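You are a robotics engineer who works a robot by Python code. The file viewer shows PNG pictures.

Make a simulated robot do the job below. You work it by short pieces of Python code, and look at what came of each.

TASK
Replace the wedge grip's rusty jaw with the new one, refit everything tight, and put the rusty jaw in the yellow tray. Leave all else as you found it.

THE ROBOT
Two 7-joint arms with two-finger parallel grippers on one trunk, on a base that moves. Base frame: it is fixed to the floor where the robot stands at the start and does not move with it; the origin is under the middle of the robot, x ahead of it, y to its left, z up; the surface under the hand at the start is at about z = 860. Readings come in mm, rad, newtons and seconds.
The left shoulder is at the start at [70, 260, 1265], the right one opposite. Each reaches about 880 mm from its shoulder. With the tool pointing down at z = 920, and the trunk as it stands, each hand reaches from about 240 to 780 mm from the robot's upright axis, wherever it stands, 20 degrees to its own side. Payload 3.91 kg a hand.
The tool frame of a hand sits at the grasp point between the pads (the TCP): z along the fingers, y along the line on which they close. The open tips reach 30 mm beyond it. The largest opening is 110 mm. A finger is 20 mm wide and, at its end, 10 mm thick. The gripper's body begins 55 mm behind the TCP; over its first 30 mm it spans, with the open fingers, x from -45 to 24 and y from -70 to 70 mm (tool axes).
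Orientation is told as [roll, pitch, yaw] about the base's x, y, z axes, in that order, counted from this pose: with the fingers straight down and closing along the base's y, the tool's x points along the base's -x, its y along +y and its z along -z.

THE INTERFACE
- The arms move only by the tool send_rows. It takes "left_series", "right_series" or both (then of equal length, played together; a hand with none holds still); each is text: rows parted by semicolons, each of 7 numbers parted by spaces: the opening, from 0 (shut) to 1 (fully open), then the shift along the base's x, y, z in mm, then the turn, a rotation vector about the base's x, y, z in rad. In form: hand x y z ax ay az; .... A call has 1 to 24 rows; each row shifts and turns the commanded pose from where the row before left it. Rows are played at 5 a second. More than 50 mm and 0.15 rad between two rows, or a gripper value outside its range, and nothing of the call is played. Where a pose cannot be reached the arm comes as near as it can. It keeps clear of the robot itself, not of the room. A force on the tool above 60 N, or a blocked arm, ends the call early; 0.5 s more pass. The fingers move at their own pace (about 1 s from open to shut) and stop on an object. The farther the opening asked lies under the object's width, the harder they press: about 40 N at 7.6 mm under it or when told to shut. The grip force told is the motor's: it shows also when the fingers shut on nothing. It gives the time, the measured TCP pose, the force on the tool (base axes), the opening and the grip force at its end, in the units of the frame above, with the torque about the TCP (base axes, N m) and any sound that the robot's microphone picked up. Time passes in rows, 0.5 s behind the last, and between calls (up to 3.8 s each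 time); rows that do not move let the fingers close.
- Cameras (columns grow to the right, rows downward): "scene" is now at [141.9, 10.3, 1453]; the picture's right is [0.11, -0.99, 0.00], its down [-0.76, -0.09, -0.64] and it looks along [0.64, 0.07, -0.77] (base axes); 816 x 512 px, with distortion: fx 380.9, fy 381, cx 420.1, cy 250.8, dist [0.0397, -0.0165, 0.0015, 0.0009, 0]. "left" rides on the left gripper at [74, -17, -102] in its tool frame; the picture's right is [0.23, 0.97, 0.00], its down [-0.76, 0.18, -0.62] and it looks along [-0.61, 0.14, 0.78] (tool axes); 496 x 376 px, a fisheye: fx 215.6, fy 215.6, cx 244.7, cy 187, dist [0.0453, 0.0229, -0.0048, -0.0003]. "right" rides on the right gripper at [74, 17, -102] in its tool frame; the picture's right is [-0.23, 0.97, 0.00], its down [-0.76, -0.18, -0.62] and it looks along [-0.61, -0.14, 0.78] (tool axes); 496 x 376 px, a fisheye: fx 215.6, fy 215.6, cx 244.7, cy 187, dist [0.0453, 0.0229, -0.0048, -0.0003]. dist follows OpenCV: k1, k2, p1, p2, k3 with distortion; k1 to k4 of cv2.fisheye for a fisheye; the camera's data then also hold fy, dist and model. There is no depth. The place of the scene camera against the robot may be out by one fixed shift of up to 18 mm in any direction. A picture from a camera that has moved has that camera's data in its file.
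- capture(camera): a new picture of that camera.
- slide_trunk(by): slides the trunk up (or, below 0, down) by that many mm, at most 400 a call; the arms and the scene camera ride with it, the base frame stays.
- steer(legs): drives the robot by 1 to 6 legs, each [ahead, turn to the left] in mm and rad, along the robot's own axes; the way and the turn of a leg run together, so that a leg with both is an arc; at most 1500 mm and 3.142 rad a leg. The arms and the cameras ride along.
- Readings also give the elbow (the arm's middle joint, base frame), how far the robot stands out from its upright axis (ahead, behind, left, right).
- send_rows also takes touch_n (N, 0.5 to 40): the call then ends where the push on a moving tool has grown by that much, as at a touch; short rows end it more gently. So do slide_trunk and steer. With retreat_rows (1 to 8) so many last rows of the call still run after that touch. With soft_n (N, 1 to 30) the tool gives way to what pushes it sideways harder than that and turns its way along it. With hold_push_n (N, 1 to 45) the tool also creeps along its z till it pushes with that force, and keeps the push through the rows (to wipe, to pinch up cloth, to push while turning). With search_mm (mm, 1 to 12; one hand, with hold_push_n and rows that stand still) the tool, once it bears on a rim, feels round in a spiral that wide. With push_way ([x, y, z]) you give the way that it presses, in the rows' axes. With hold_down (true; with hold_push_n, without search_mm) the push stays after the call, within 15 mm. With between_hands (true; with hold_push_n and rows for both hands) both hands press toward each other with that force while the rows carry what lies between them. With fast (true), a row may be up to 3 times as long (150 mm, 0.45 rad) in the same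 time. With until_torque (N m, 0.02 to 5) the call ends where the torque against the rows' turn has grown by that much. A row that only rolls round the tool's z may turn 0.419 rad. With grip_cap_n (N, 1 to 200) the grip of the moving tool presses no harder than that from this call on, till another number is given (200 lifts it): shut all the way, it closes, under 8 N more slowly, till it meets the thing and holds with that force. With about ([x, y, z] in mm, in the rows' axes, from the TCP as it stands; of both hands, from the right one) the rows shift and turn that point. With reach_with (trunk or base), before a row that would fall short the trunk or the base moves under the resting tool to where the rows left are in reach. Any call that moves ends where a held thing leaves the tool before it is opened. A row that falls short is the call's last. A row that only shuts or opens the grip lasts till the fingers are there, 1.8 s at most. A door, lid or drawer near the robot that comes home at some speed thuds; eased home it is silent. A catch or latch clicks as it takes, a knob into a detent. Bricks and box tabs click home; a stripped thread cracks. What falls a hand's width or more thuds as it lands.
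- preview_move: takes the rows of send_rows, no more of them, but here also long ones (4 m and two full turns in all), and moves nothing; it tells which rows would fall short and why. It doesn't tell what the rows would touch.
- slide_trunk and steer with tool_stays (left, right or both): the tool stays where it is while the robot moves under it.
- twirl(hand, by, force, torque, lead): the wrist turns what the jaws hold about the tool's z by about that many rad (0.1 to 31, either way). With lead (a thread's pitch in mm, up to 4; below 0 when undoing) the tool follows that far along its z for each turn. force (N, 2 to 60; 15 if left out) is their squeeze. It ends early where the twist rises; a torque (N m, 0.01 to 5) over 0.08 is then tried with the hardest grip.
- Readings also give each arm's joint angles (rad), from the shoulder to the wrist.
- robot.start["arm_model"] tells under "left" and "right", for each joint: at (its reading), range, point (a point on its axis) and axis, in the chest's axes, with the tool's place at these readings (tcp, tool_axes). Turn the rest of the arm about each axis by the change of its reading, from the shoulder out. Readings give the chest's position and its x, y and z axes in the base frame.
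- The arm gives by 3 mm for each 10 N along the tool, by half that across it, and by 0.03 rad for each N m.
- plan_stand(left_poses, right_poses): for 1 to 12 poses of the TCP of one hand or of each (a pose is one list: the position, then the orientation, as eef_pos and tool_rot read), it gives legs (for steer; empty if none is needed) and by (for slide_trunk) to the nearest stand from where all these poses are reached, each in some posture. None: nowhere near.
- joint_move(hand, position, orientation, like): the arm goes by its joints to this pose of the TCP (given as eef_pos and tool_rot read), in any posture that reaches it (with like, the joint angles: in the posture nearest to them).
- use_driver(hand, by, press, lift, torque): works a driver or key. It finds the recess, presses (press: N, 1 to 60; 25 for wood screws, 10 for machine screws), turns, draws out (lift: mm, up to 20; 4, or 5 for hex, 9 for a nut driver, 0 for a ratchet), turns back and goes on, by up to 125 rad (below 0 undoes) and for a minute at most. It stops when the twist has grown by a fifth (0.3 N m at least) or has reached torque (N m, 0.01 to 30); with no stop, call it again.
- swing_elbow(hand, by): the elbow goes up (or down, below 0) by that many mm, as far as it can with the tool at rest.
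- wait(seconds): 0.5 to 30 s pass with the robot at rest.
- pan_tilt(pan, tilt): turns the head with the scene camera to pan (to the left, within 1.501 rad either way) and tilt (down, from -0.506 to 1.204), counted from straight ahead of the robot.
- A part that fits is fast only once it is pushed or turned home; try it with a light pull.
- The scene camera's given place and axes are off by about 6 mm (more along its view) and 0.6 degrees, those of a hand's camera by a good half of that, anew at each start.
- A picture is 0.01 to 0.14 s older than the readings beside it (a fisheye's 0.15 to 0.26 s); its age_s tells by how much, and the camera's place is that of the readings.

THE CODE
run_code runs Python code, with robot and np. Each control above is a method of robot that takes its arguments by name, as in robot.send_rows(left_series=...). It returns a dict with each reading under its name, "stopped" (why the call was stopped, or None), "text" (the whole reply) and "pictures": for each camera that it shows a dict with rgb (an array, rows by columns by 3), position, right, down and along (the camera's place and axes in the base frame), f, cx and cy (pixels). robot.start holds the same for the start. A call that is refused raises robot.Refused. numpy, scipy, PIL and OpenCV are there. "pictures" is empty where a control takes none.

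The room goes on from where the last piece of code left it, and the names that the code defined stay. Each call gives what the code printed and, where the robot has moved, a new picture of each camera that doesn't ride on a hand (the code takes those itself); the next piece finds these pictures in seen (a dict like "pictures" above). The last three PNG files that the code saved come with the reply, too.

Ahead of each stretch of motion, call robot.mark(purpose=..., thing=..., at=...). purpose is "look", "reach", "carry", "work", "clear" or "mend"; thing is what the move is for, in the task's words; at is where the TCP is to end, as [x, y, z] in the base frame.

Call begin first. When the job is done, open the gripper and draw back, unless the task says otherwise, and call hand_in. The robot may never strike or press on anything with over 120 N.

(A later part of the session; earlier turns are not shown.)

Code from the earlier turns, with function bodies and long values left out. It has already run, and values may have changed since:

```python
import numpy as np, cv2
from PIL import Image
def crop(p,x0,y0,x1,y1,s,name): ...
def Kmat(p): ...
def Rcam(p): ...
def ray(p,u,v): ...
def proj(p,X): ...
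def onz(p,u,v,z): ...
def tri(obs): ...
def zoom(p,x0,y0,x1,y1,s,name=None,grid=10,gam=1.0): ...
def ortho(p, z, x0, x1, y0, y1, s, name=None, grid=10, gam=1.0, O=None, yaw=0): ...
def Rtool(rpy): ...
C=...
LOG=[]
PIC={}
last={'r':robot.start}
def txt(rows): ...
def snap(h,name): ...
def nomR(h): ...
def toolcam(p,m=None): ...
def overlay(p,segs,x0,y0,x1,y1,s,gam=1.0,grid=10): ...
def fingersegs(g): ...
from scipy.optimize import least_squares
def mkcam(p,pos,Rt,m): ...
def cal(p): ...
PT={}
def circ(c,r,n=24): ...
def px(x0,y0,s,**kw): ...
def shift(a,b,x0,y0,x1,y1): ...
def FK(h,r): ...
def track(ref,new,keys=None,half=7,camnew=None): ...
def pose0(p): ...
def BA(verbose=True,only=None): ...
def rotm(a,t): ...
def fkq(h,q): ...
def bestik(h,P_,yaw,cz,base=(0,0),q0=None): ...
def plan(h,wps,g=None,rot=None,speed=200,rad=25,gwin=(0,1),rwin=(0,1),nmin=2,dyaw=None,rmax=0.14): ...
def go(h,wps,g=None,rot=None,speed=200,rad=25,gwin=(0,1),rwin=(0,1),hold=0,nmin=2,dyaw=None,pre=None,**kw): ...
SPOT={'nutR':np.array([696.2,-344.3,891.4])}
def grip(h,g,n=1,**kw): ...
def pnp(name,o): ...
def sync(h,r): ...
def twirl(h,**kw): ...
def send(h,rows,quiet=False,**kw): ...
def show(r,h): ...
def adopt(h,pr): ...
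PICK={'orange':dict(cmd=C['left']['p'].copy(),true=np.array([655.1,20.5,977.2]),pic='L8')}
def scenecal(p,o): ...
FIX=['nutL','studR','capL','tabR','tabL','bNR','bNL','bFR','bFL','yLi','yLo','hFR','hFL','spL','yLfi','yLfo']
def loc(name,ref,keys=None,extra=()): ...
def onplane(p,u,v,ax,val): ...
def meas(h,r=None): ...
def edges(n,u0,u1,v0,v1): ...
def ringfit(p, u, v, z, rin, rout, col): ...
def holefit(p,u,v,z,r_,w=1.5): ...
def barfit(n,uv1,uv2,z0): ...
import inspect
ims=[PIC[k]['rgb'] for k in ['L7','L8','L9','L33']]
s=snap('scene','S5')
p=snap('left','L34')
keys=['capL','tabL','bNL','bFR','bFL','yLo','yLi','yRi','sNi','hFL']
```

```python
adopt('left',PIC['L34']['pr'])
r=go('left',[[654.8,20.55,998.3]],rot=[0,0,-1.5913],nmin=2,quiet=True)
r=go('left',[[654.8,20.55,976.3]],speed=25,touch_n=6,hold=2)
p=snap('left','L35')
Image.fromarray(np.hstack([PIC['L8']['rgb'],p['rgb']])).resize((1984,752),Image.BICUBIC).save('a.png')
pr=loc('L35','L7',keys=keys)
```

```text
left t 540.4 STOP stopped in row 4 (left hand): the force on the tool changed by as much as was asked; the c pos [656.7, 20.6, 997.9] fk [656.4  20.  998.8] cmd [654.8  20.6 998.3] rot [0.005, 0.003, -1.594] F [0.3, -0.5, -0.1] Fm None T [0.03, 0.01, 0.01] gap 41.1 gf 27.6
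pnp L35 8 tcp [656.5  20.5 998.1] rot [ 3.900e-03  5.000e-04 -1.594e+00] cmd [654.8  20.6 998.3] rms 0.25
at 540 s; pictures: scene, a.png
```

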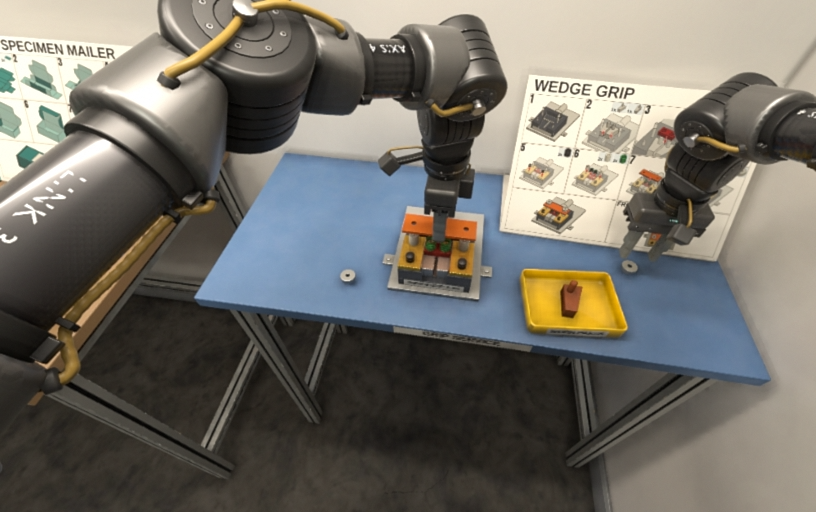

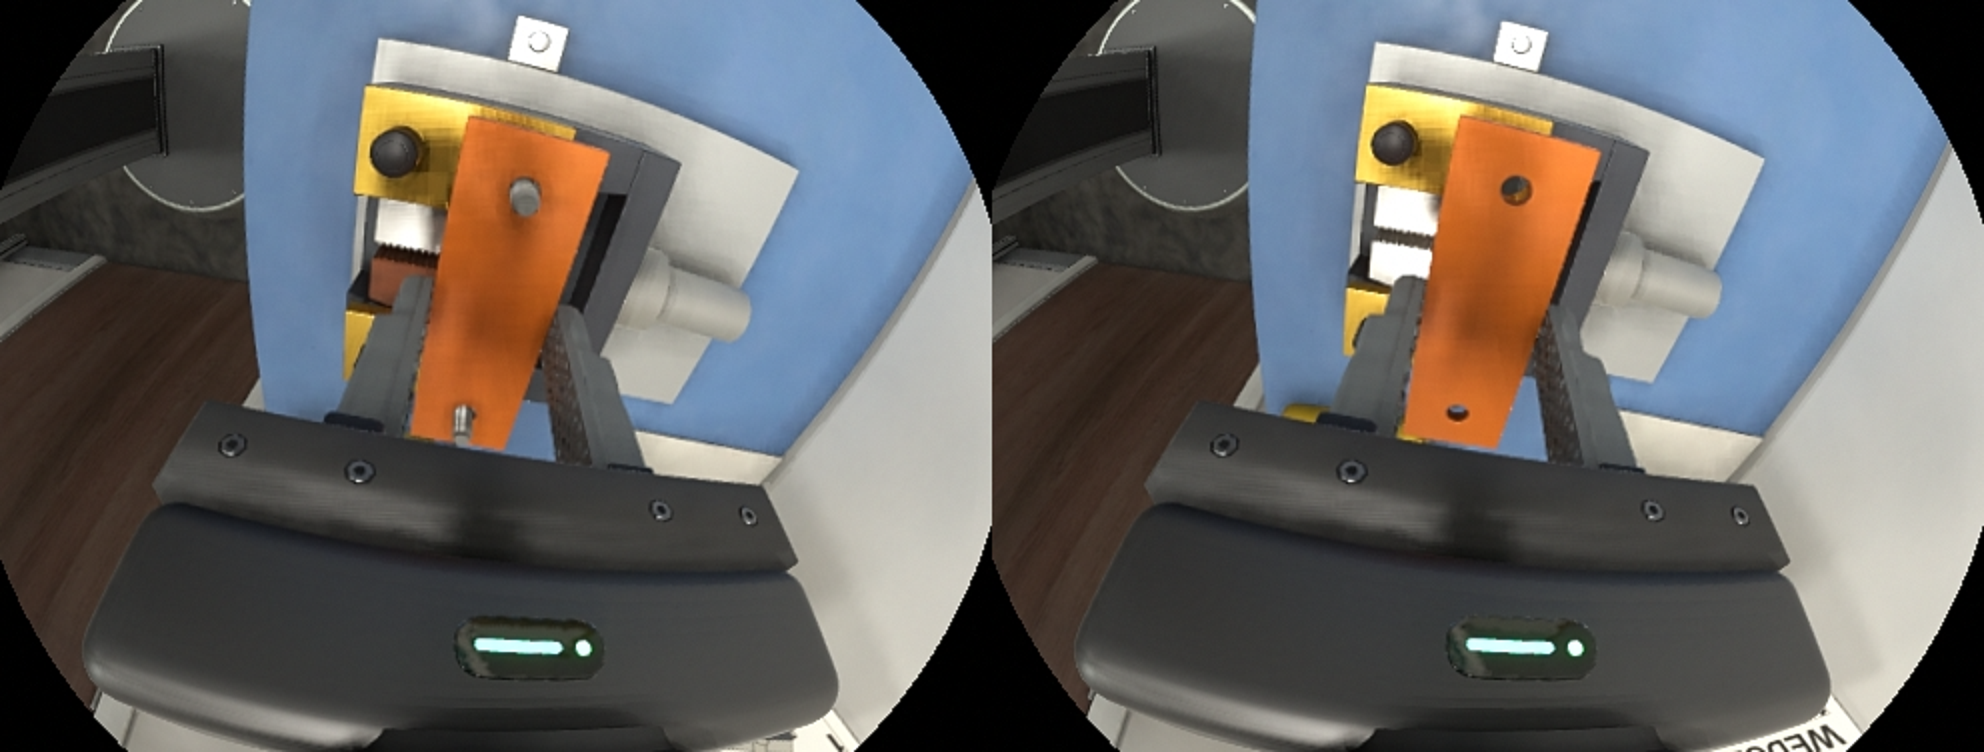

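```python
adopt('left',PIC['L35']['pr'])
r=go('left',[[654.9,20.5,998.4]],rot=[0.001,0,-1.592],nmin=2,hold=2)
p=snap('left','L36'); pr=loc('L36','L7',keys=keys)
def holesw(pr,H=np.array([[46.31,0.24,26.0],[-45.79,0.49,26.0]])):
    return pr[0]+H@pr[1].T
for n in ['L34','L35','L36']: print(n,np.round(holesw(PIC[n]['pr']),2).tolist())
Image.fromarray(np.hstack([zoom(PIC[n],235,70,290,125,10) for n in ['L9','L35','L36']])).save('a.png')
```

```text
left t 541.3  pos [655.2, 21.3, 998.5] fk [654.6  20.7 998.4] cmd [654.9  20.5 998.4] rot [-0.004, -0.001, -1.582] F [-0.3, 0.3, -0.5] Fm [-0.22, -0.04, -0.96] T [-0.02, -0.01, -0.04] gap 41.1 gf 27.3
pnp L36 9 tcp [654.6  20.9 998.2] rot [-1.8000e-03 -1.0000e-03 -1.5861e+00] cmd [654.9  20.5 998.4] rms 0.24
L34 [[655.02, 66.7, 974.61], [653.81, -25.39, 974.65]]
L35 [[657.9, 66.81, 972.14], [656.01, -25.27, 972.09]]
L36 [[655.51, 67.13, 972.13], [654.35, -24.96, 972.23]]
at 541 s; pictures: scene, a.png
```

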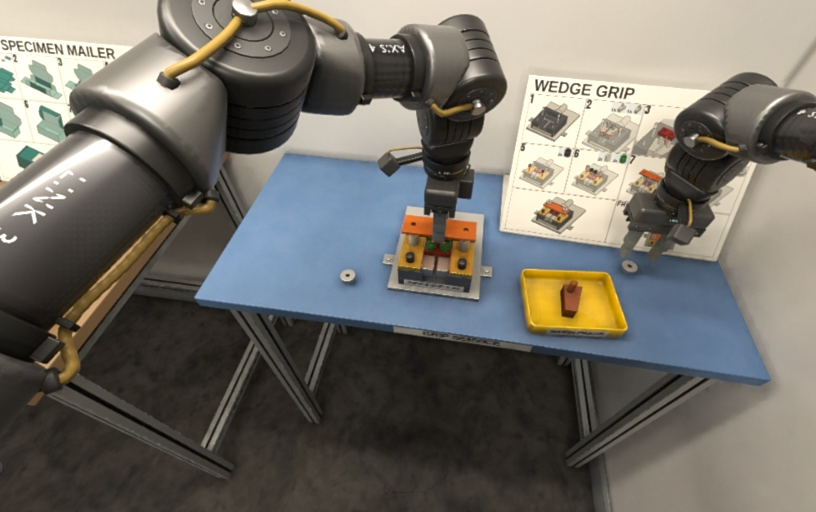

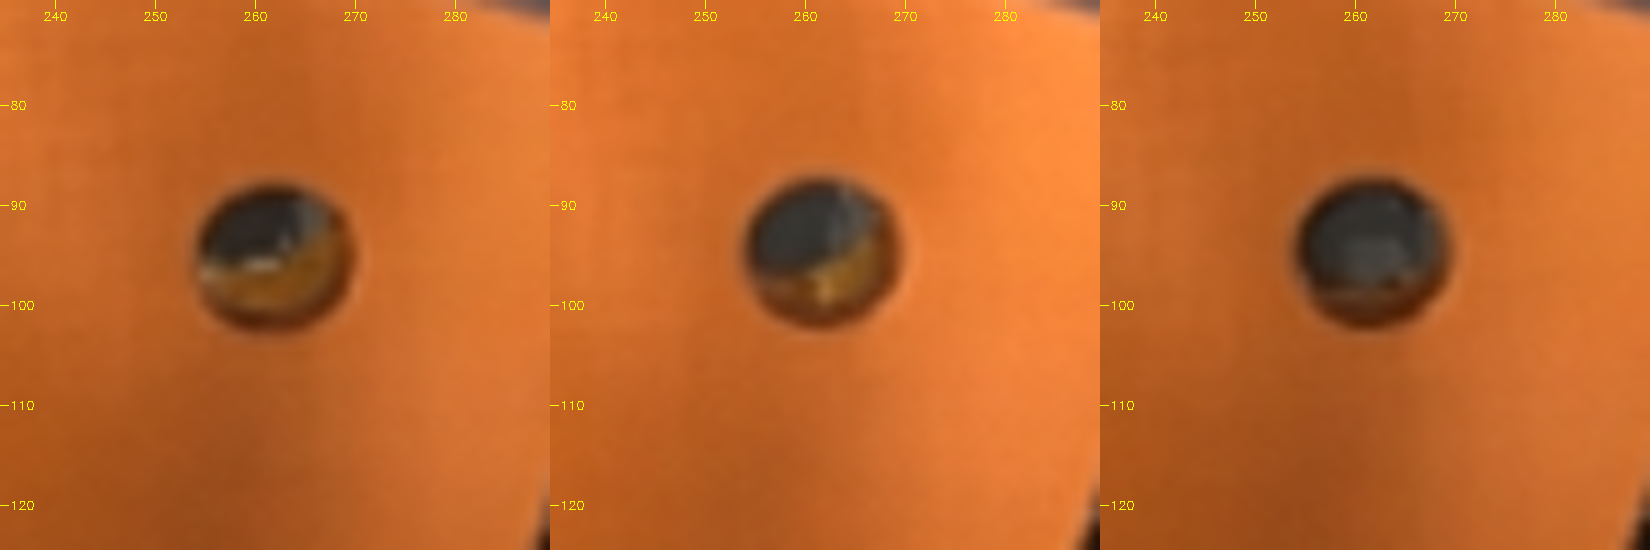

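```python
c=C['left']['p']
r=go('left',[[c[0],c[1],976.3]],speed=25,touch_n=7,hold=2)
p=snap('left','L37'); pr=loc('L37','L7',keys=keys); print(np.round(holesw(pr),2).tolist())
Image.fromarray(np.hstack([PIC['L8']['rgb'],p['rgb']])).resize((1984,752),Image.BICUBIC).save('a.png')
```

```text
left t 543.3  pos [653.8, 20.2, 977.7] fk [654.4  20.1 977.5] cmd [654.9  20.5 976.3] rot [0.0, 0.0, -1.586] F [-0.3, -1.5, 1.6] Fm [1.24, -0.53, 1.58] T [0.02, 0.02, 0.05] gap 41.1 gf 27.8
pnp L37 9 tcp [653.9  20.  976.9] rot [ 7.0000e-04 -0.0000e+00 -1.5876e+00] cmd [654.9  20.5 976.3] rms 0.37
[[654.97, 66.33, 950.94], [653.67, -25.76, 950.95]]
at 543 s; pictures: scene, a.png
```

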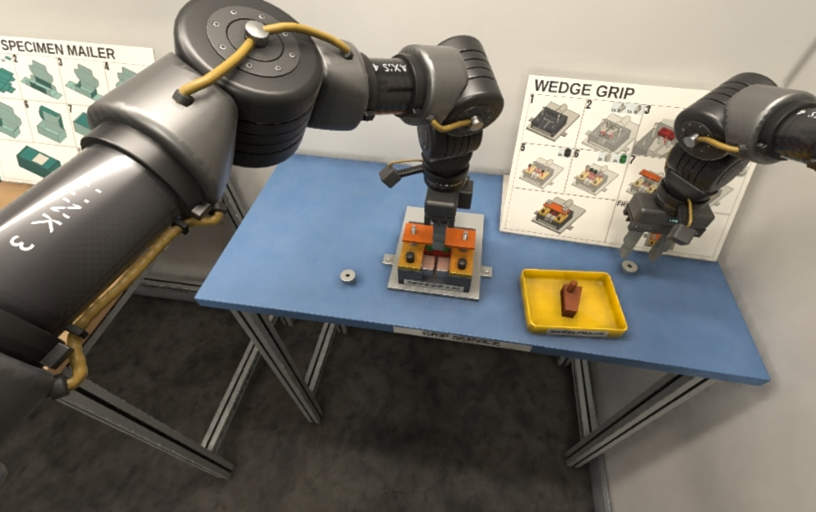

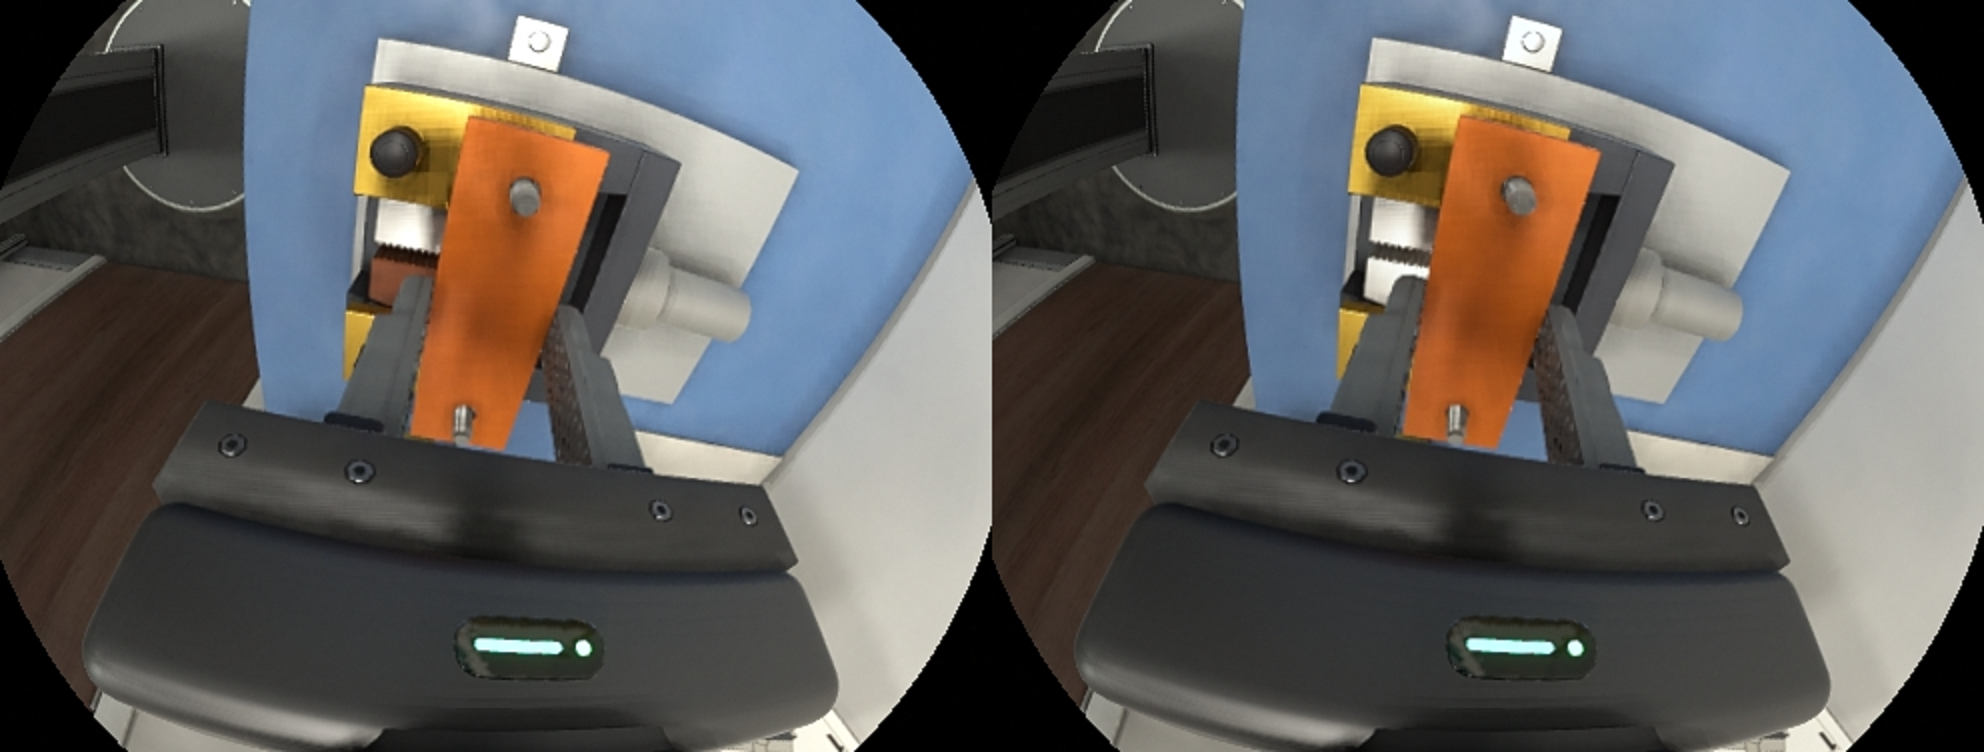

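```python
for i,(h,p_,r_) in enumerate(LOG[:40]):
    t=r_['text']
    skip=['t:','left_','right_','trunk','robot x','stands','chest','head','left joints allow','right joints allow']
    extra=[l for l in t.split('\n') if not any(l.startswith(k) for k in skip)]
    print(i,h,r_.get('t'),np.round(p_,1),r_[h+'_eef_pos'],r_[h+'_tool_rot'],'gap',r_[h+'_finger_gap'],'gf',r_[h+'_grip_force'],'F',r_[h+'_wrist_force'],'j7',r_.get(h+'_joints',[0])[-1] if h+'_joints' in r_ else '', ' | '.join(extra)[:420])
print([k for k in last['r'].keys()])
print(SPOT,PICK)
```

```text
-1.0, 0.0] j7  
2 right 4.8 [654.3 -24.3 984. ] [655.1, -23.9, 984.2] [-0.001, 0.002, -0.003] gap 39.9 gf 0.0 F [0.1, 0.2, 0.1] j7  
3 right 6.8 [654.2 -24.8 984. ] [653.9, -24.7, 983.2] [0.001, 0.002, -0.003] gap 26.9 gf 40.1 F [0.8, 2.4, 0.5] j7  
4 right 7.7 [654.2 -24.8 984. ] [653.9, -24.7, 983.2] [0.001, 0.002, 0.06] gap 26.9 gf 39.9 F [2.0, 0.6, 0.3] j7  
5 right 64.9 [653.  -25.2 986.6] [653.0, -25.2, 986.6] [-0.001, 0.005, 3.052] gap 42.1 gf 0.0 F [0.4, 0.0, -0.8] j7  fingers rolled: -12.497 | strokes: 5
6 right 136.5 [653.8 -24.6 994. ] [653.8, -24.6, 994.0] [-0.003, 0.001, -0.788] gap 27.1 gf 17.5 F [0.4, -0.7, -0.1] j7  fingers rolled: -15.01 | strokes: 6 | stopped: it has come off its thread and is still held
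7 right 137.7 [ 653.8  -24.6 1026. ] [654.5, -24.9, 1027.1] [-0.003, 0.003, -0.788] gap 27.1 gf 17.4 F [0.2, 0.3, -0.5] j7  
8 right 144.7 [ 700. -345.  906.] [696.1, -345.8, 906.9] [-0.002, -0.006, 0.005] gap 27.1 gf 17.4 F [0.0, 0.8, -0.9] j7  
9 right 146.3 [ 696.2 -343.9  891.4] [696.2, -343.9, 891.4] [-0.002, -0.008, 0.003] gap 27.1 gf 17.1 F [-0.5, 0.4, 0.3] j7  stopped in row 4 (right hand): the force on the tool changed by as much as was asked; the commanded pose now lies on the row's line, as far along as the tool got
10 right 147.1 [ 696.2 -344.3  891.4] [696.4, -343.9, 891.2] [0.006, -0.006, 0.007] gap 40.0 gf 0.1 F [0.1, 0.0, -1.6] j7  
11 right 149.1 [ 660. -230. 1010.] [659.7, -230.8, 1009.9] [0.005, 0.002, -0.006] gap 40.0 gf 0.0 F [0.5, 0.1, -0.6] j7  
12 left 151.4 [ 655.   67. 1018.] [655.3, 68.2, 1017.2] [-0.001, -0.001, 0.0] gap 42.0 gf 0.0 F [-0.2, -0.4, -0.4] j7  
13 left 154.5 [655.2  66.7 985.5] [654.1, 67.1, 985.6] [-0.001, 0.002, -2.901] gap 39.9 gf 0.1 F [0.2, -0.1, 0.2] j7  
14 left 215.5 [656.9  67.8 986. ] [656.9, 67.8, 986.0] [0.005, 0.008, 0.073] gap 41.1 gf 0.0 F [0.4, 0.0, 0.5] j7  fingers rolled: -15.533 | strokes: 6
15 left 290.7 [656.1  66.6 996.6] [655.9, 66.9, 996.2] [-0.012, 0.007, -1.66] gap 25.3 gf 18.1 F [-1.5, -0.3, -0.5] j7  fingers rolled: -13.98 | strokes: 7 | stopped: it has come off its thread and is still held
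16 left 293.3 [600. 185. 902.] [600.2, 184.9, 900.8] [-0.003, 0.006, -1.591] gap 25.3 gf 17.4 F [0.5, -0.3, -1.2] j7  
17 left 294.6 [598.9 185.9 893.8] [598.4, 186.4, 892.9] [-0.003, 0.004, -1.591] gap 25.3 gf 17.6 F [-0.7, 0.0, 0.9] j7  stopped in row 4 (left hand): the force on the tool changed by as much as was asked; the commanded pose now lies on the row's line, as far along as the tool got
18 left 295.6 [600.  185.  893.6] [598.5, 186.5, 892.6] [-0.002, 0.004, -1.591] gap 38.4 gf 0.1 F [-0.2, 0.7, -0.5] j7  
19 left 298.3 [ 654.7   21.  1003. ] [655.2, 21.3, 1002.0] [-0.004, 0.006, -1.581] gap 56.4 gf 0.0 F [0.9, 0.6, -0.4] j7  
20 left 299.8 [655.   21.  976.3] [656.4, 20.7, 976.5] [-0.001, -0.005, -1.59] gap 49.8 gf 0.0 F [0.5, 0.2, -0.1] j7  
21 left 301.0 [655.   21.  976.3] [656.0, 20.4, 976.8] [-0.005, -0.002, -1.592] gap 41.0 gf 23.0 F [-1.2, 0.1, 0.5] j7  
22 left 303.0 [ 654.8   21.  1003. ] [655.5, 20.7, 1004.5] [-0.003, -0.002, -1.592] gap 41.0 gf 23.5 F [-0.1, -0.6, -0.3] j7  
23 left 305.7 [690. 235. 901.] [691.1, 235.4, 901.9] [-0.003, -0.004, -1.592] gap 41.0 gf 23.0 F [-0.3, 0.5, -1.8] j7  
24 left 307.2 [690.  235.  890.4] [691.1, 235.0, 890.5] [-0.005, -0.002, -1.592] gap 41.0 gf 23.2 F [-0.6, 0.1, -1.6] j7  stopped in row 4 (left hand): the force on the tool changed by as much as was asked; the commanded pose now lies on the row's line, as far along as the tool got
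25 left 307.7 [690.  235.  890.4] [690.9, 234.9, 890.6] [-0.005, -0.004, -1.591] gap 54.2 gf 0.1 F [-0.1, -0.5, -0.4] j7  
26 left 310.9 [ 648.   35. 1005.] [648.9, 34.6, 1005.4] [0.0, 0.002, -1.592] gap 34.1 gf 0.0 F [-0.5, 1.0, 0.4] j7  
27 left 312.2 [647.   34.4 957. ] [647.0, 34.9, 954.7] [-0.001, -0.007, -1.591] gap 28.1 gf 0.0 F [-0.2, 0.4, 0.7] j7  
28 left 313.3 [647.   34.4 957. ] [648.1, 35.1, 956.4] [-0.001, -0.007, -1.591] gap 23.6 gf 11.5 F [-0.4, 0.5, 0.0] j7  
29 left 314.0 [647.   34.4 957. ] [648.1, 35.1, 956.4] [-0.001, -0.007, -1.591] gap 23.6 gf 12.3 F [-0.6, 0.5, 0.2] j7  
30 left 316.5 [646.8  34.  962. ] [646.8, 35.3, 960.6] [-0.002, -0.005, -1.589] gap 18.7 gf 10.9 F [0.4, -1.0, 0.1] j7  
31 left 317.7 [646.8  34.  980. ] [647.3, 34.2, 977.6] [-0.002, -0.005, -1.589] gap 18.7 gf 10.7 F [-0.2, -1.1, -0.9] j7  
32 left 321.0 [605. 275. 904.] [604.9, 275.1, 902.7] [-0.01, 0.0, -1.589] gap 18.7 gf 10.1 F [0.2, 0.0, -0.2] j7  
33 left 322.4 [605.  275.  894.3] [606.2, 274.5, 894.6] [-0.01, 0.0, -1.589] gap 18.7 gf 10.7 F [-0.1, 0.3, -0.2] j7  stopped in row 4 (left hand): the force on the tool changed by as much as was asked; the commanded pose now lies on the row's line, as far along as the tool got
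34 left 322.9 [605.  275.  894.3] [606.3, 274.6, 894.3] [-0.01, 0.0, -1.589] gap 29.1 gf 0.1 F [-0.5, 1.1, 0.6] j7  
35 left 326.4 [646.6   7.3 990. ] [647.1, 8.1, 989.6] [-0.008, 0.0, -1.589] gap 29.1 gf 0.0 F [-0.1, -0.2, 0.5] j7  
36 left 327.5 [646.9   8.3 961.5] [646.5, 8.1, 960.1] [0.0, -0.001, -1.589] gap 29.1 gf 0.1 F [0.1, -0.5, 0.7] j7  
37 left 328.9 [646.9   8.3 961.5] [647.5, 7.5, 960.4] [-0.001, -0.001, -1.589] gap 19.2 gf 7.8 F [-0.9, -0.8, 0.4] j7  
38 left 330.1 [646.9   8.3 979.5] [647.2, 9.1, 978.9] [0.0, 0.001, -1.589] gap 19.2 gf 8.0 F [0.4, 0.5, 0.9] j7  
39 left 333.2 [605. 232. 903.] [604.9, 233.0, 901.0] [-0.001, -0.001, -1.589] gap 19.2 gf 8.5 F [-0.5, -0.5, 0.0] j7  
['stopped', 'text', 't', 'left_eef_pos', 'left_tool_rot', 'left_wrist_force', 'left_mean force', 'left_wrist_torque', 'left_finger_gap', 'left_grip_force', 'left_joint angles', 'left_elbow', 'right_eef_pos', 'right_tool_rot', 'right_wrist_force', 'right_mean force', 'right_wrist_torque', 'right_finger_gap', 'right_grip_force', 'right_joint angles', 'right_elbow', "left joints allow a turn about the tool's z of", 'trunk travel left (down, up)', 'robot x, y, heading', 'stands out', 'chest position', 'chest axes', 'head pan, tilt', 'pictures']
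{'nutR': array([ 696.2, -344.3,  891.4]), 'nutL': array([600. , 185. , 893.6]), 'orange': array([690.        , 235.        , 890.37414403]), 'springL': array([605.        , 275.        , 894.32555959]), 'springR': array([605.      , 232.      , 892.961646]), 'spacer': array([ 700.        , -287.        ,  895.36902088]), 'cap': array([ 700.        , -232.        ,  889.99556771]), 'yellow': array([ 695.        , -150.        ,  891.54416728])} {'orange': {'cmd': array([655. ,  21. , 976.3]), 'true': array([655.1,  20.5, 977.2]), 'pic': 'L8'}, 'springL': {'cmd': array([646.8,  34. , 962. ]), 'true': array([647.26912044,  34.47934325, 961.0698868 ]), 'pic': 'L13'}, 'springR': {'cmd': array([646.88225438,   8.33656395, 961.5       ]), 'true': array([647.38199986,   7.86901705, 960.94114041]), 'pic': 'L16'}, 'spacer': {'cmd': array([653.8, -24.9, 960.5]), 'true': array([654.01408411, -24.31820068, 959.48195067]), 'pic': 'R10'}, 'cap': {'cmd': array([611.9, -24.1, 955. ]), 'true': array([611.94347576, -23.81062277, 953.59303196]), 'pic': 'R14'}, 'yellow': {'cmd': array([622.  , -24.25, 946.8 ]), 'true': array([623.06044908, -23.9702061 , 946.25206651]), 'R': array([[-9.99850216e-01,  1.69972032e-02, -3.26198336e-03],
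       [ 1.69961122e-02,  9.99855490e-01,  3.61886061e-04],
       [ 3.26766303e-03,  3.06390821e-04, -9.99994614e-01]]), 'pic': 'R18'}, 'red': {'cmd': array([647.3,  21.1, 947.3]), 'true': array([646.69353422,  20.14404255, 947.07757764]), 'R': array([[ 2.14149982e-02,  9.99769196e-01,  1.71828335e-03],
       [ 9.99770529e-01, -2.14158842e-02,  4.98872276e-04],
       [ 5.35555691e-04,  1.70720571e-03, -9.99998399e-01]]), 'pic': 'L19'}, 'jaw': {'cmd': array([647.1,   7.5, 947.5]), 'true': array([647.54481512,   6.74266291, 947.1838883 ]), 'R': array([[-9.99858296e-01,  1.68257781e-02, -5.29613388e-04],
       [ 1.68236241e-02,  9.99851107e-01,  3.83800404e-03],
       [ 5.94111936e-04,  3.82855017e-03, -9.99992495e-01]]), 'pic': 'R23'}}
at 543 s; pictures: none, as the robot has not moved
```

```python
robot.mark(purpose='clear',thing='orange bar of the wedge grip',at=[654.5,20.5,1008])
r=grip('left',53,quiet=True)
robot.mark(purpose='reach',thing='left thumb nut',at=[599.8,184.7,892.5])
r=go('left',[[654.6,20.5,1014],[602,180,1010],[599.8,184.7,925]],g=40,rot=[0,0,-0.018],rad=[18,55],gwin=(0.4,0.9),rwin=(0.2,0.92),hold=2)
p=snap('left','L38')
Image.fromarray(p['rgb']).resize((1488,1128),Image.BICUBIC).save('a.png')
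```

```text
left t 549.1  pos [599.9, 183.8, 925.6] fk [599.7 185.  924.2] cmd [599.8 184.7 925. ] rot [0.001, 0.005, -0.017] F [-0.5, -0.5, 0.4] Fm None T [0.03, 0.02, -0.01] gap 40.3 gf 0.0
left t 549.3  pos [599.9, 183.7, 925.8] fk [599.8 184.3 924.8] cmd [599.8 184.7 925. ] rot [0.001, 0.003, -0.017] F [0.4, 0.3, -0.2] Fm [0.51, 0.05, 0.09] T [0.03, 0.01, 0.02] gap 40.3 gf 0.0
at 549 s; pictures: scene, a.png
```

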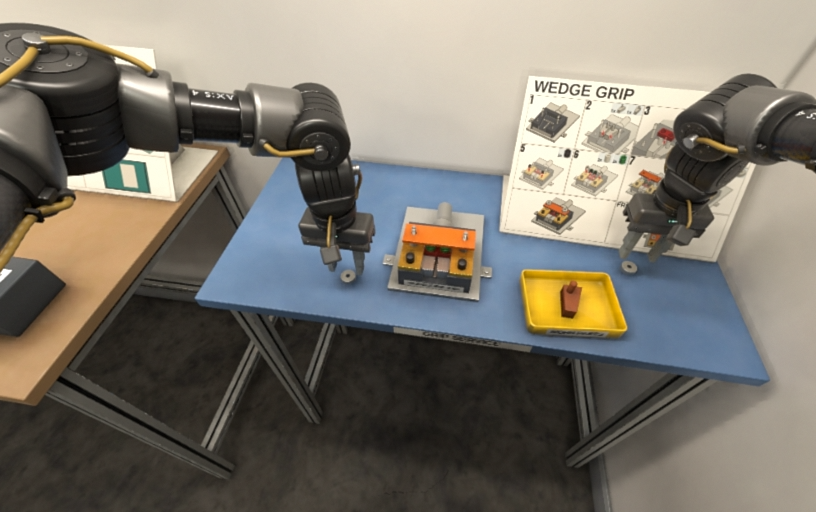

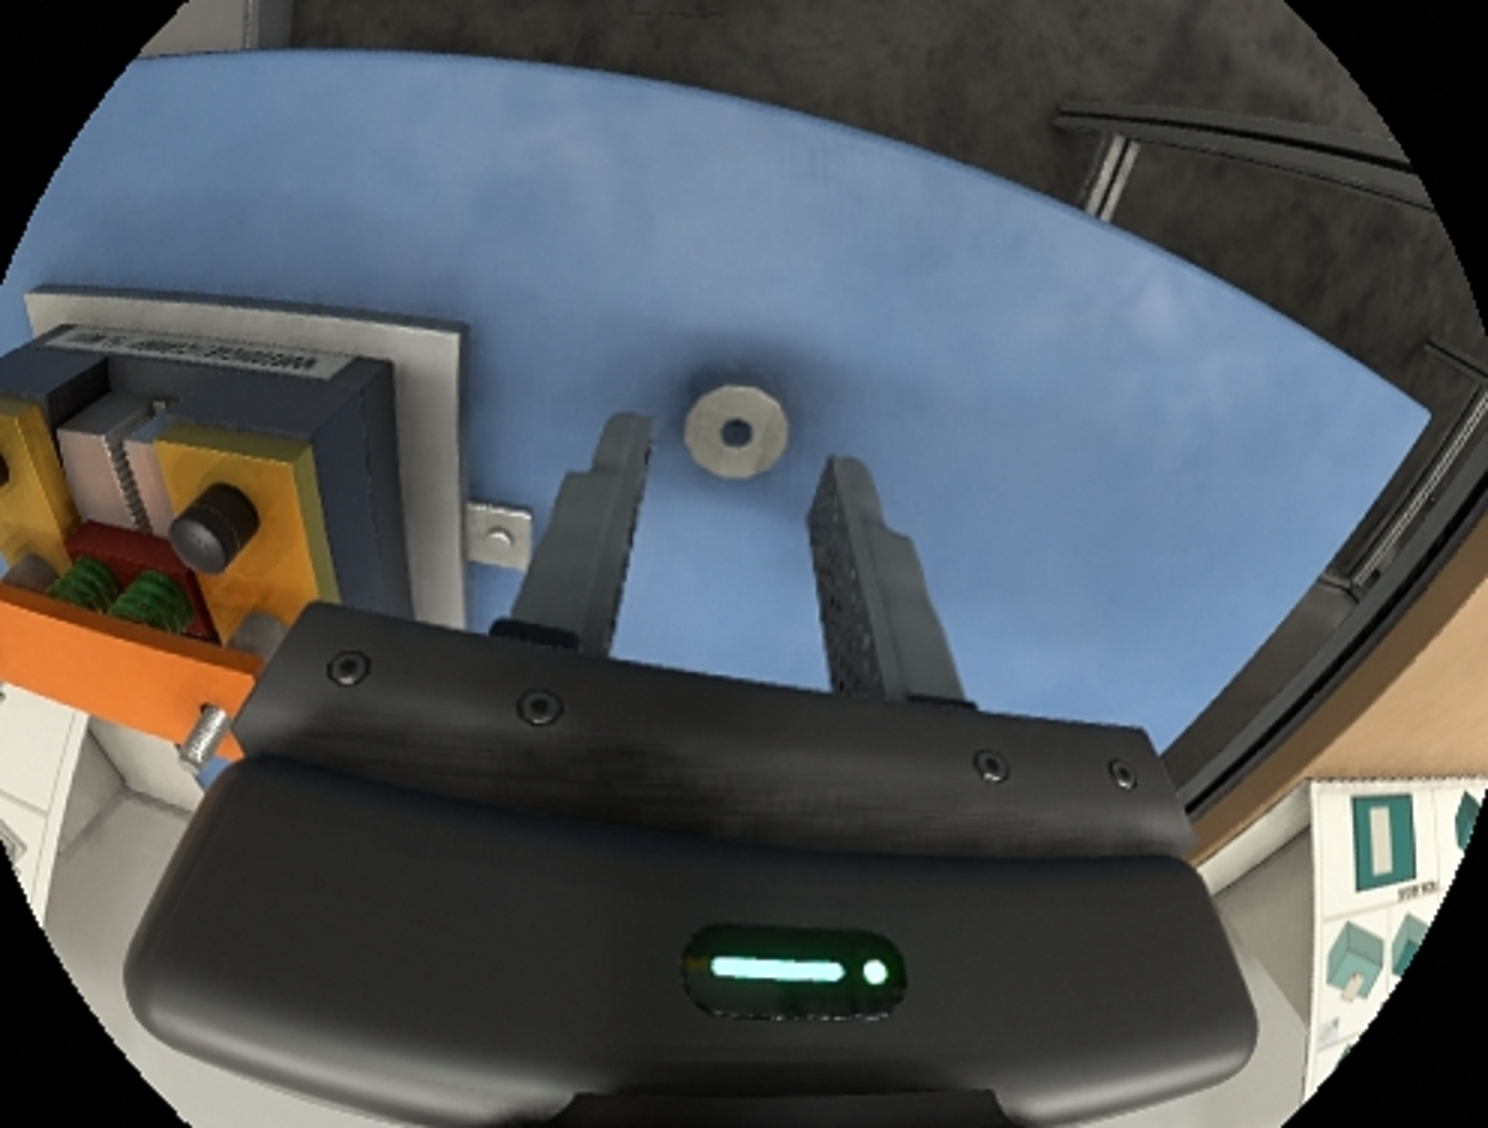

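```python
def nutfit(p,u,v,z,w=2.0):
    # 12-gon outline of the nut's top in the tool frame: centre, apothem, phase
    tq=toolcam(p); c0=onz(tq,u,v,z); im=cv2.GaussianBlur(p['rgb'].astype(np.float32),(0,0),0.5)
    a=np.linspace(0,2*np.pi,144,endpoint=False); D=np.stack([np.cos(a),np.sin(a),0*a],1)
    rr=np.arange(10.5,16.5,0.05); E=[]
    for d in D:
        uv=proj(tq,c0+rr[:,None]*d).astype(np.float32); s=cv2.remap(im,uv[:,0][None],uv[:,1][None],cv2.INTER_CUBIC)[0]
        g=np.linalg.norm(s[10:]-s[:-10],axis=1); E.append(c0[:2]+rr[g.argmax()+5]*d[:2])
    E=np.array(E); best=None
    for ph in np.arange(0,0.52,0.1):
        def f(q):
            d=E-q[:2]; an=(np.arctan2(d[:,1],d[:,0])-q[3]+np.pi/12)%(np.pi/6)-np.pi/12
            return np.linalg.norm(d,axis=1)*np.cos(an)-q[2]
        s=least_squares(f,[c0[0],c0[1],13.2,ph],loss='cauchy',f_scale=0.15)
        if best is None or s.cost<best.cost: best=s
    q=best.x; q[3]=(q[3]+np.pi/12)%(np.pi/6)-np.pi/12
    return q
p=PIC['L38']
for z in (49,50.5,52): print(z,np.round(nutfit(p,245.5,144,z),3),np.round(holefit(p,245.7,144,z,4.2),2))
for n in ['L4','L5','L6']: print(n,PIC[n]['cmd'],PIC[n]['gap'])
Image.fromarray(np.hstack([zoom(PIC[n],205,115,285,205,6) for n in ['L38','L4','L5','L6']])).save('a.png')
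```

```text
49 [ 0.42   0.535 13.38  -0.129] [ 0.42  0.63 49.    4.2 ]
50.5 [-0.308  0.721 13.529 -0.133] [-0.41  0.8  50.5   4.2 ]
52 [-1.059  0.89  13.649 -0.13 ] [-1.05  0.98 52.    4.2 ]
L4 [656.9  67.8 986. ] 41.1
L5 [656.09557614  66.55500863 996.61375823] 25.3
L6 [598.90938381 185.89007023 893.75085735] 25.3
at 549 s; pictures: a.png
```

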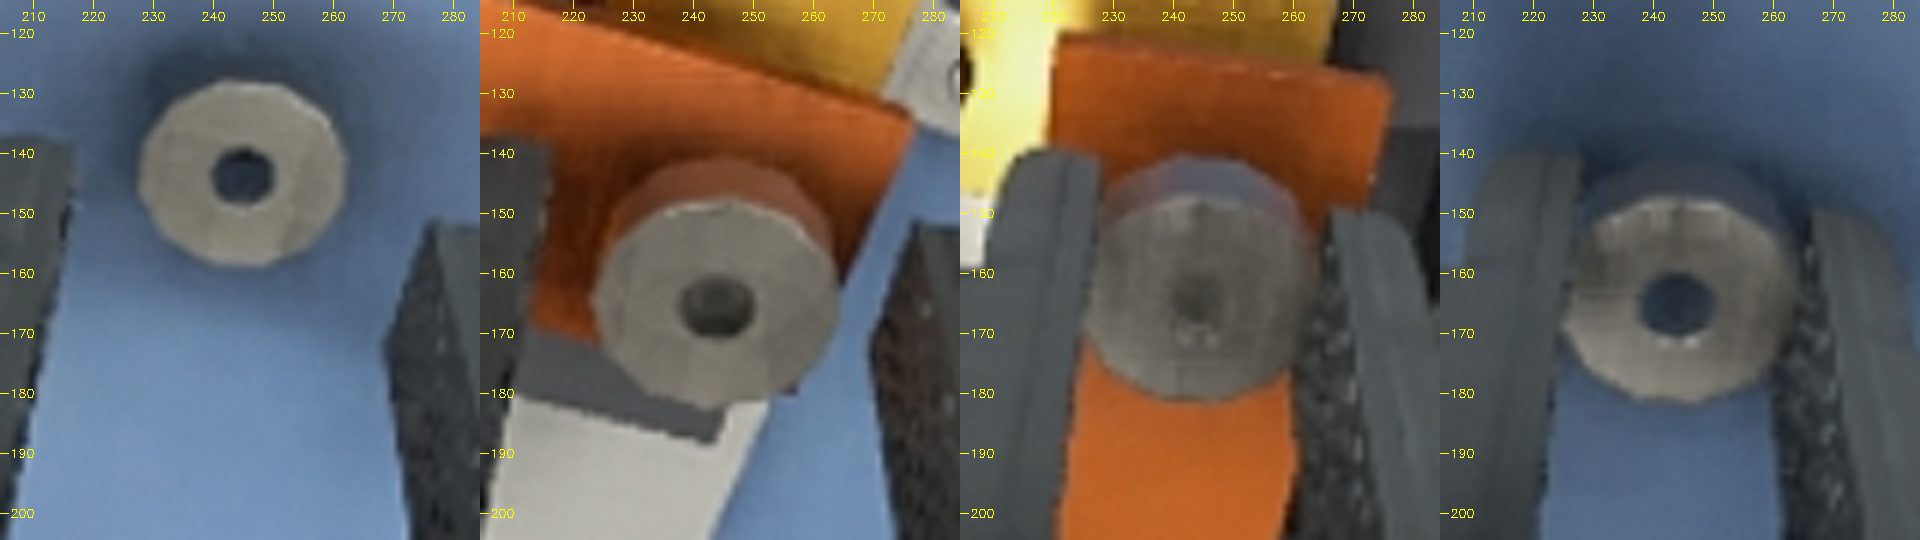

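```python
c=C['left']['p']
r=go('left',[[c[0]+0.3,c[1]+0.6,892.6]],g=36,rot=[0,0,0.11],speed=90,hold=1,quiet=True)
r=grip('left',0,n=1,grip_cap_n=200)
r=grip('left',0,n=2)
p=snap('left','L39')
for z in (17,18.3,19.5): print(z,np.round(nutfit(p,244,165,z),3),np.round(holefit(p,244,165,z,4.2),2))
print(r["left joints allow a turn about the tool's z of"])
Image.fromarray(np.hstack([zoom(PIC[n],205,115,285,205,8) for n in ['L39','L6']])).save('a.png')
```

```text
left t 550.9  pos [600.3, 186.3, 892.0] fk [600.5 186.7 893. ] cmd [600.1 185.3 892.6] rot [-0.005, -0.002, 0.112] F [1.1, 0.5, -0.1] Fm [0.3, -0.15, -0.07] T [0.01, 0.02, 0.0] gap 24.9 gf 40.3
left t 551.4  pos [600.3, 186.3, 892.0] fk [600.8 187.  892.9] cmd [600.1 185.3 892.6] rot [-0.005, -0.002, 0.112] F [0.2, -0.3, 0.2] Fm [0.41, 0.05, 0.43] T [-0.01, 0.0, 0.01] gap 25.0 gf 39.7
17 [ 0.986  0.102 13.336 -0.16 ] [1.1e+00 1.0e-02 1.7e+01 4.0e+00]
18.3 [ 0.217  0.308 13.452 -0.169] [ 0.2   0.18 18.3   4.  ]
19.5 [-0.529  0.546 13.608 -0.178] [-0.44  0.35 19.5   4.2 ]
[5.934, -0.175]
at 551 s; pictures: scene, a.png
```

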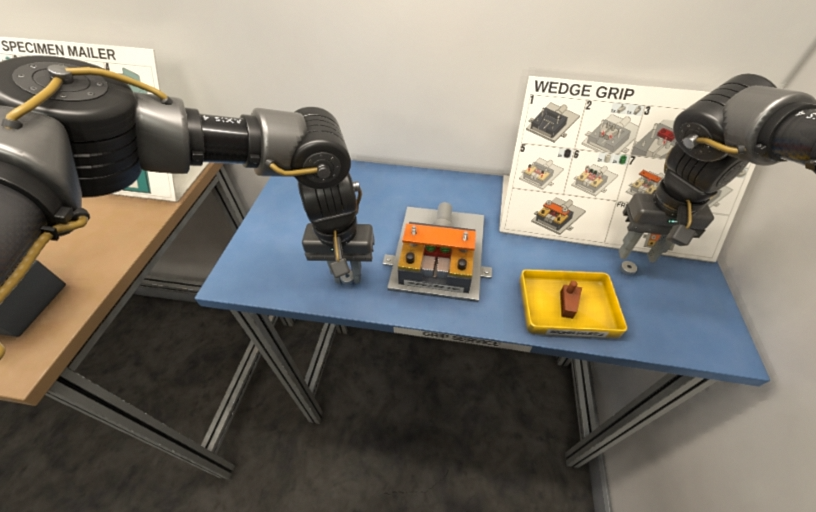

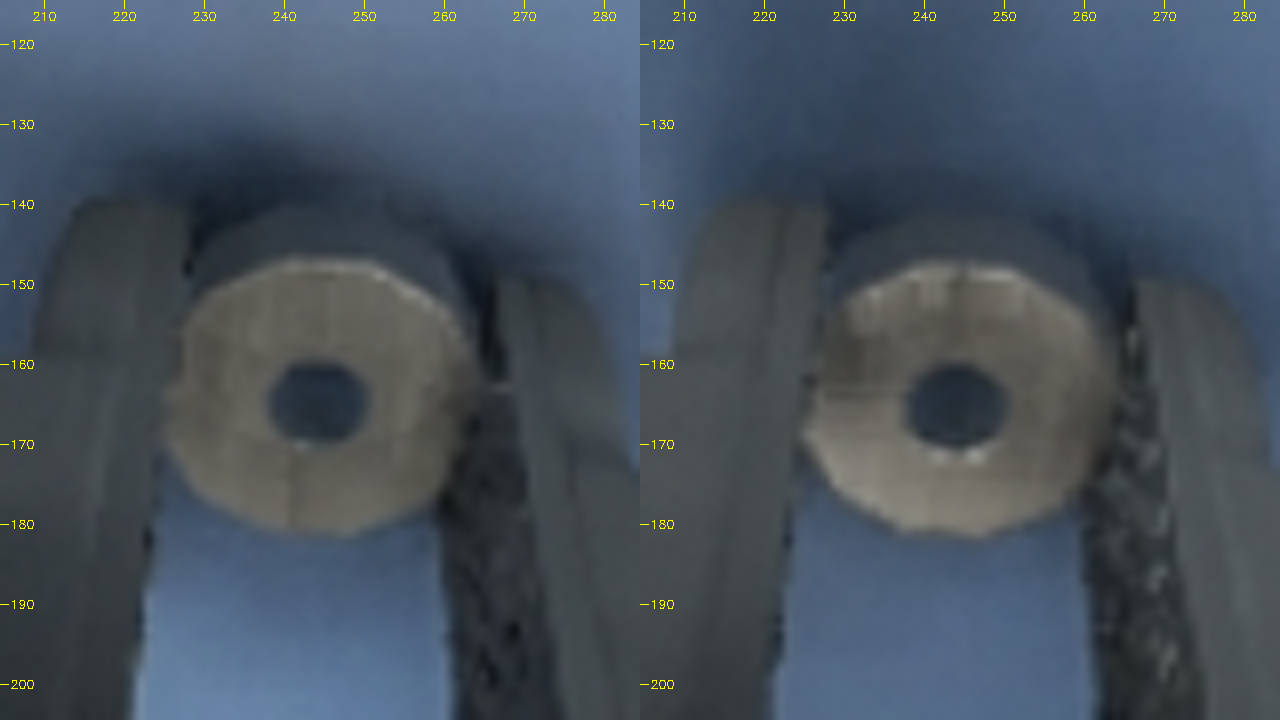

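```python
robot.mark(purpose='carry',thing='left thumb nut',at=[655.8,66.9,990])
r=go('left',[[601,182,1014],[651,77,1016],[655.8,66.8,1003]],rot=[0,0,0.11],rad=[50,8],hold=2)
p=snap('left','L40')
pr=loc('L40','L2',keys=['studR','capR','capL','tabL','tabR','bNR','bNL','bFR','bFL','yRo','yRi','yLi','yLo','oNR','oNL','oFR','oFL','sNi','sNo','hFR','hFL'])
print(list(p['o']))
q=holefit(p,244,165,18.3,4.2); print(q, pr[0]+pr[1]@[q[0],q[1],32.3])
Image.fromarray(np.hstack([PIC['L2']['rgb'],p['rgb']])).resize((1984,752),Image.BICUBIC).save('a.png')
zoom(p,205,105,285,205,8,'b.png');
```

```text
left t 554.1  pos [654.6, 67.4, 1001.9] fk [ 656.1   67.6 1001.9] cmd [ 655.8   66.8 1003. ] rot [-0.003, 0.002, 0.111] F [-0.5, 0.4, -0.9] Fm [-0.35, 0.12, -0.34] T [-0.05, 0.01, 0.05] gap 25.0 gf 40.5
pnp L40 16 tcp [ 654.4   66.2 1002.1] rot [-0.003  -0.0011  0.1119] cmd [ 655.8   66.8 1003. ] rms 0.27
['studR', 'capR', 'capL', 'tabL', 'bNR', 'bNL', 'bFR', 'bFL', 'yRo', 'yRi', 'yLi', 'oNR', 'oFR', 'sNi', 'sNo', 'hFR']
[ 0.19797028  0.2843841  18.3         4.        ] [654.24908762  66.37662083 969.76249976]
at 554 s; pictures: scene, a.png, b.png
```

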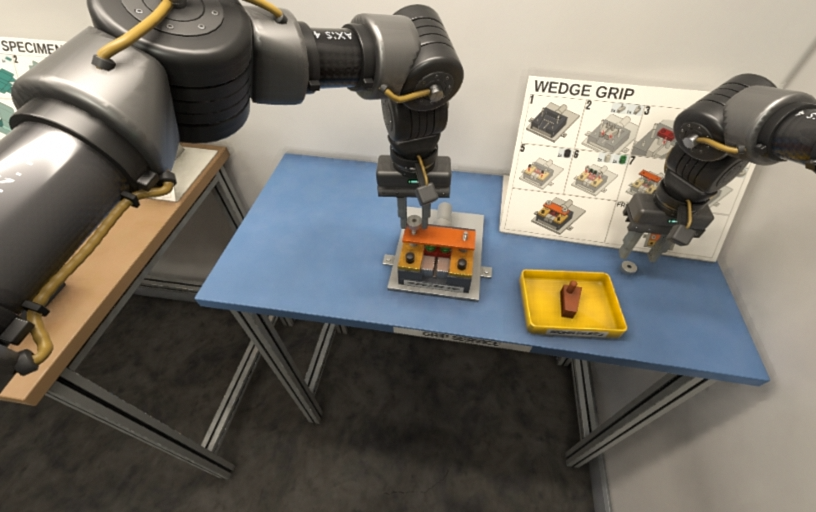

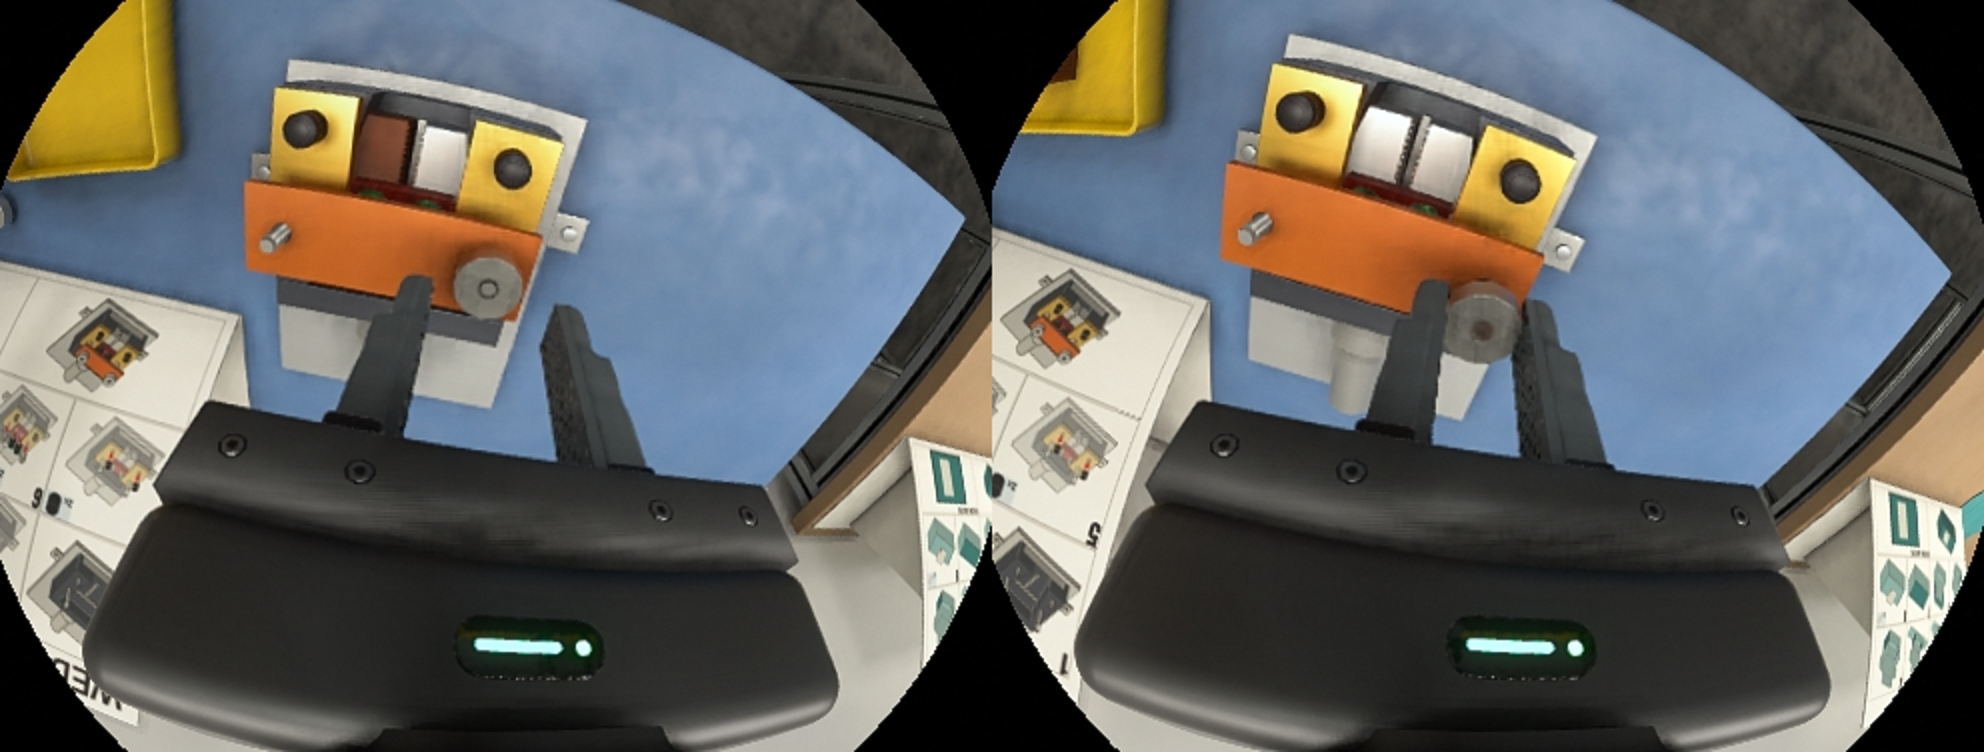

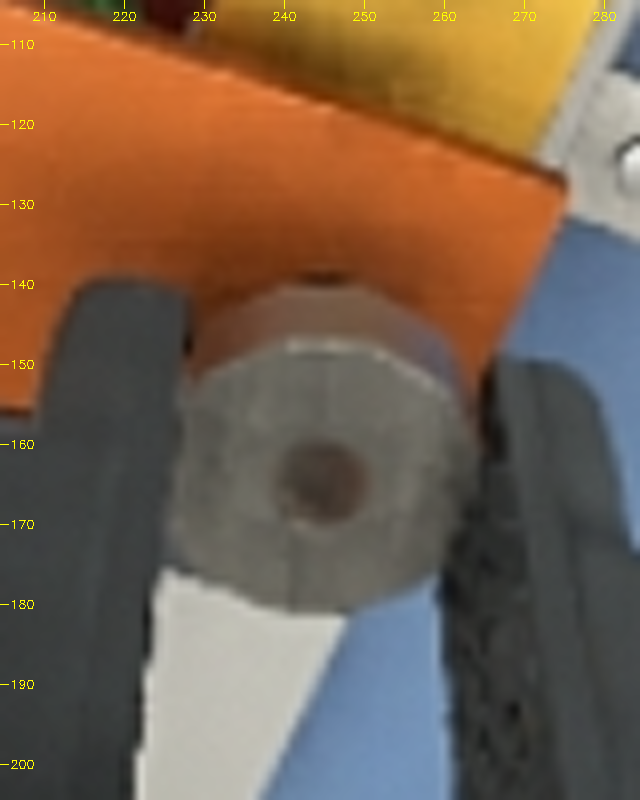

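```python
KL=['studR','capR','capL','tabL','tabR','bNR','bNL','bFR','bFL','yRo','yRi','yLi','yLo','oNR','oNL','oFR','oFL','sNi','sNo','hFR','hFL']
adopt('left',pr)
r=go('left',[[655.5,66.7,1000.2]],rot=[-0.001,0,0.11],nmin=2,hold=2,quiet=True)
p=snap('left','L41'); pr=loc('L41','L2',keys=KL); b=pr[0]+pr[1]@[q[0],q[1],32.3]; print(b)
e=np.array([655.6,67.0])-b[:2]
if np.linalg.norm(e)<0.8:
    adopt('left',pr); c=C['left']['p']
    r=go('left',[[c[0],c[1],986]],speed=20,touch_n=4,hold=1)
    p=snap('left','L42'); pr=loc('L42','L2',keys=KL); print(pr[0]+pr[1]@[q[0],q[1],32.3])
zoom(p,205,105,285,205,8,'b.png');
```

```text
pnp L41 17 tcp [ 656.2   66.2 1000.1] rot [-0.0026 -0.0007  0.1115] cmd [ 655.5   66.7 1000.2] rms 0.29
[656.02461527  66.36236269 967.78433944]
left t 556.6 STOP stopped in row 6 (left hand): the force on the tool changed by as much as was asked; the c pos [655.9, 67.2, 990.3] fk [655.7  67.6 990.1] cmd [656.2  66.2 990.2] rot [-0.001, 0.002, 0.111] F [-0.3, -0.1, 0.5] Fm None T [0.04, 0.05, -0.01] gap 25.0 gf 40.2
pnp L42 17 tcp [655.4  66.9 990.2] rot [-2.400e-03 -1.000e-04  1.123e-01] cmd [656.2  66.2 990.2] rms 0.3
[655.14300424  67.08472964 957.88394844]
at 557 s; pictures: scene, b.png
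```

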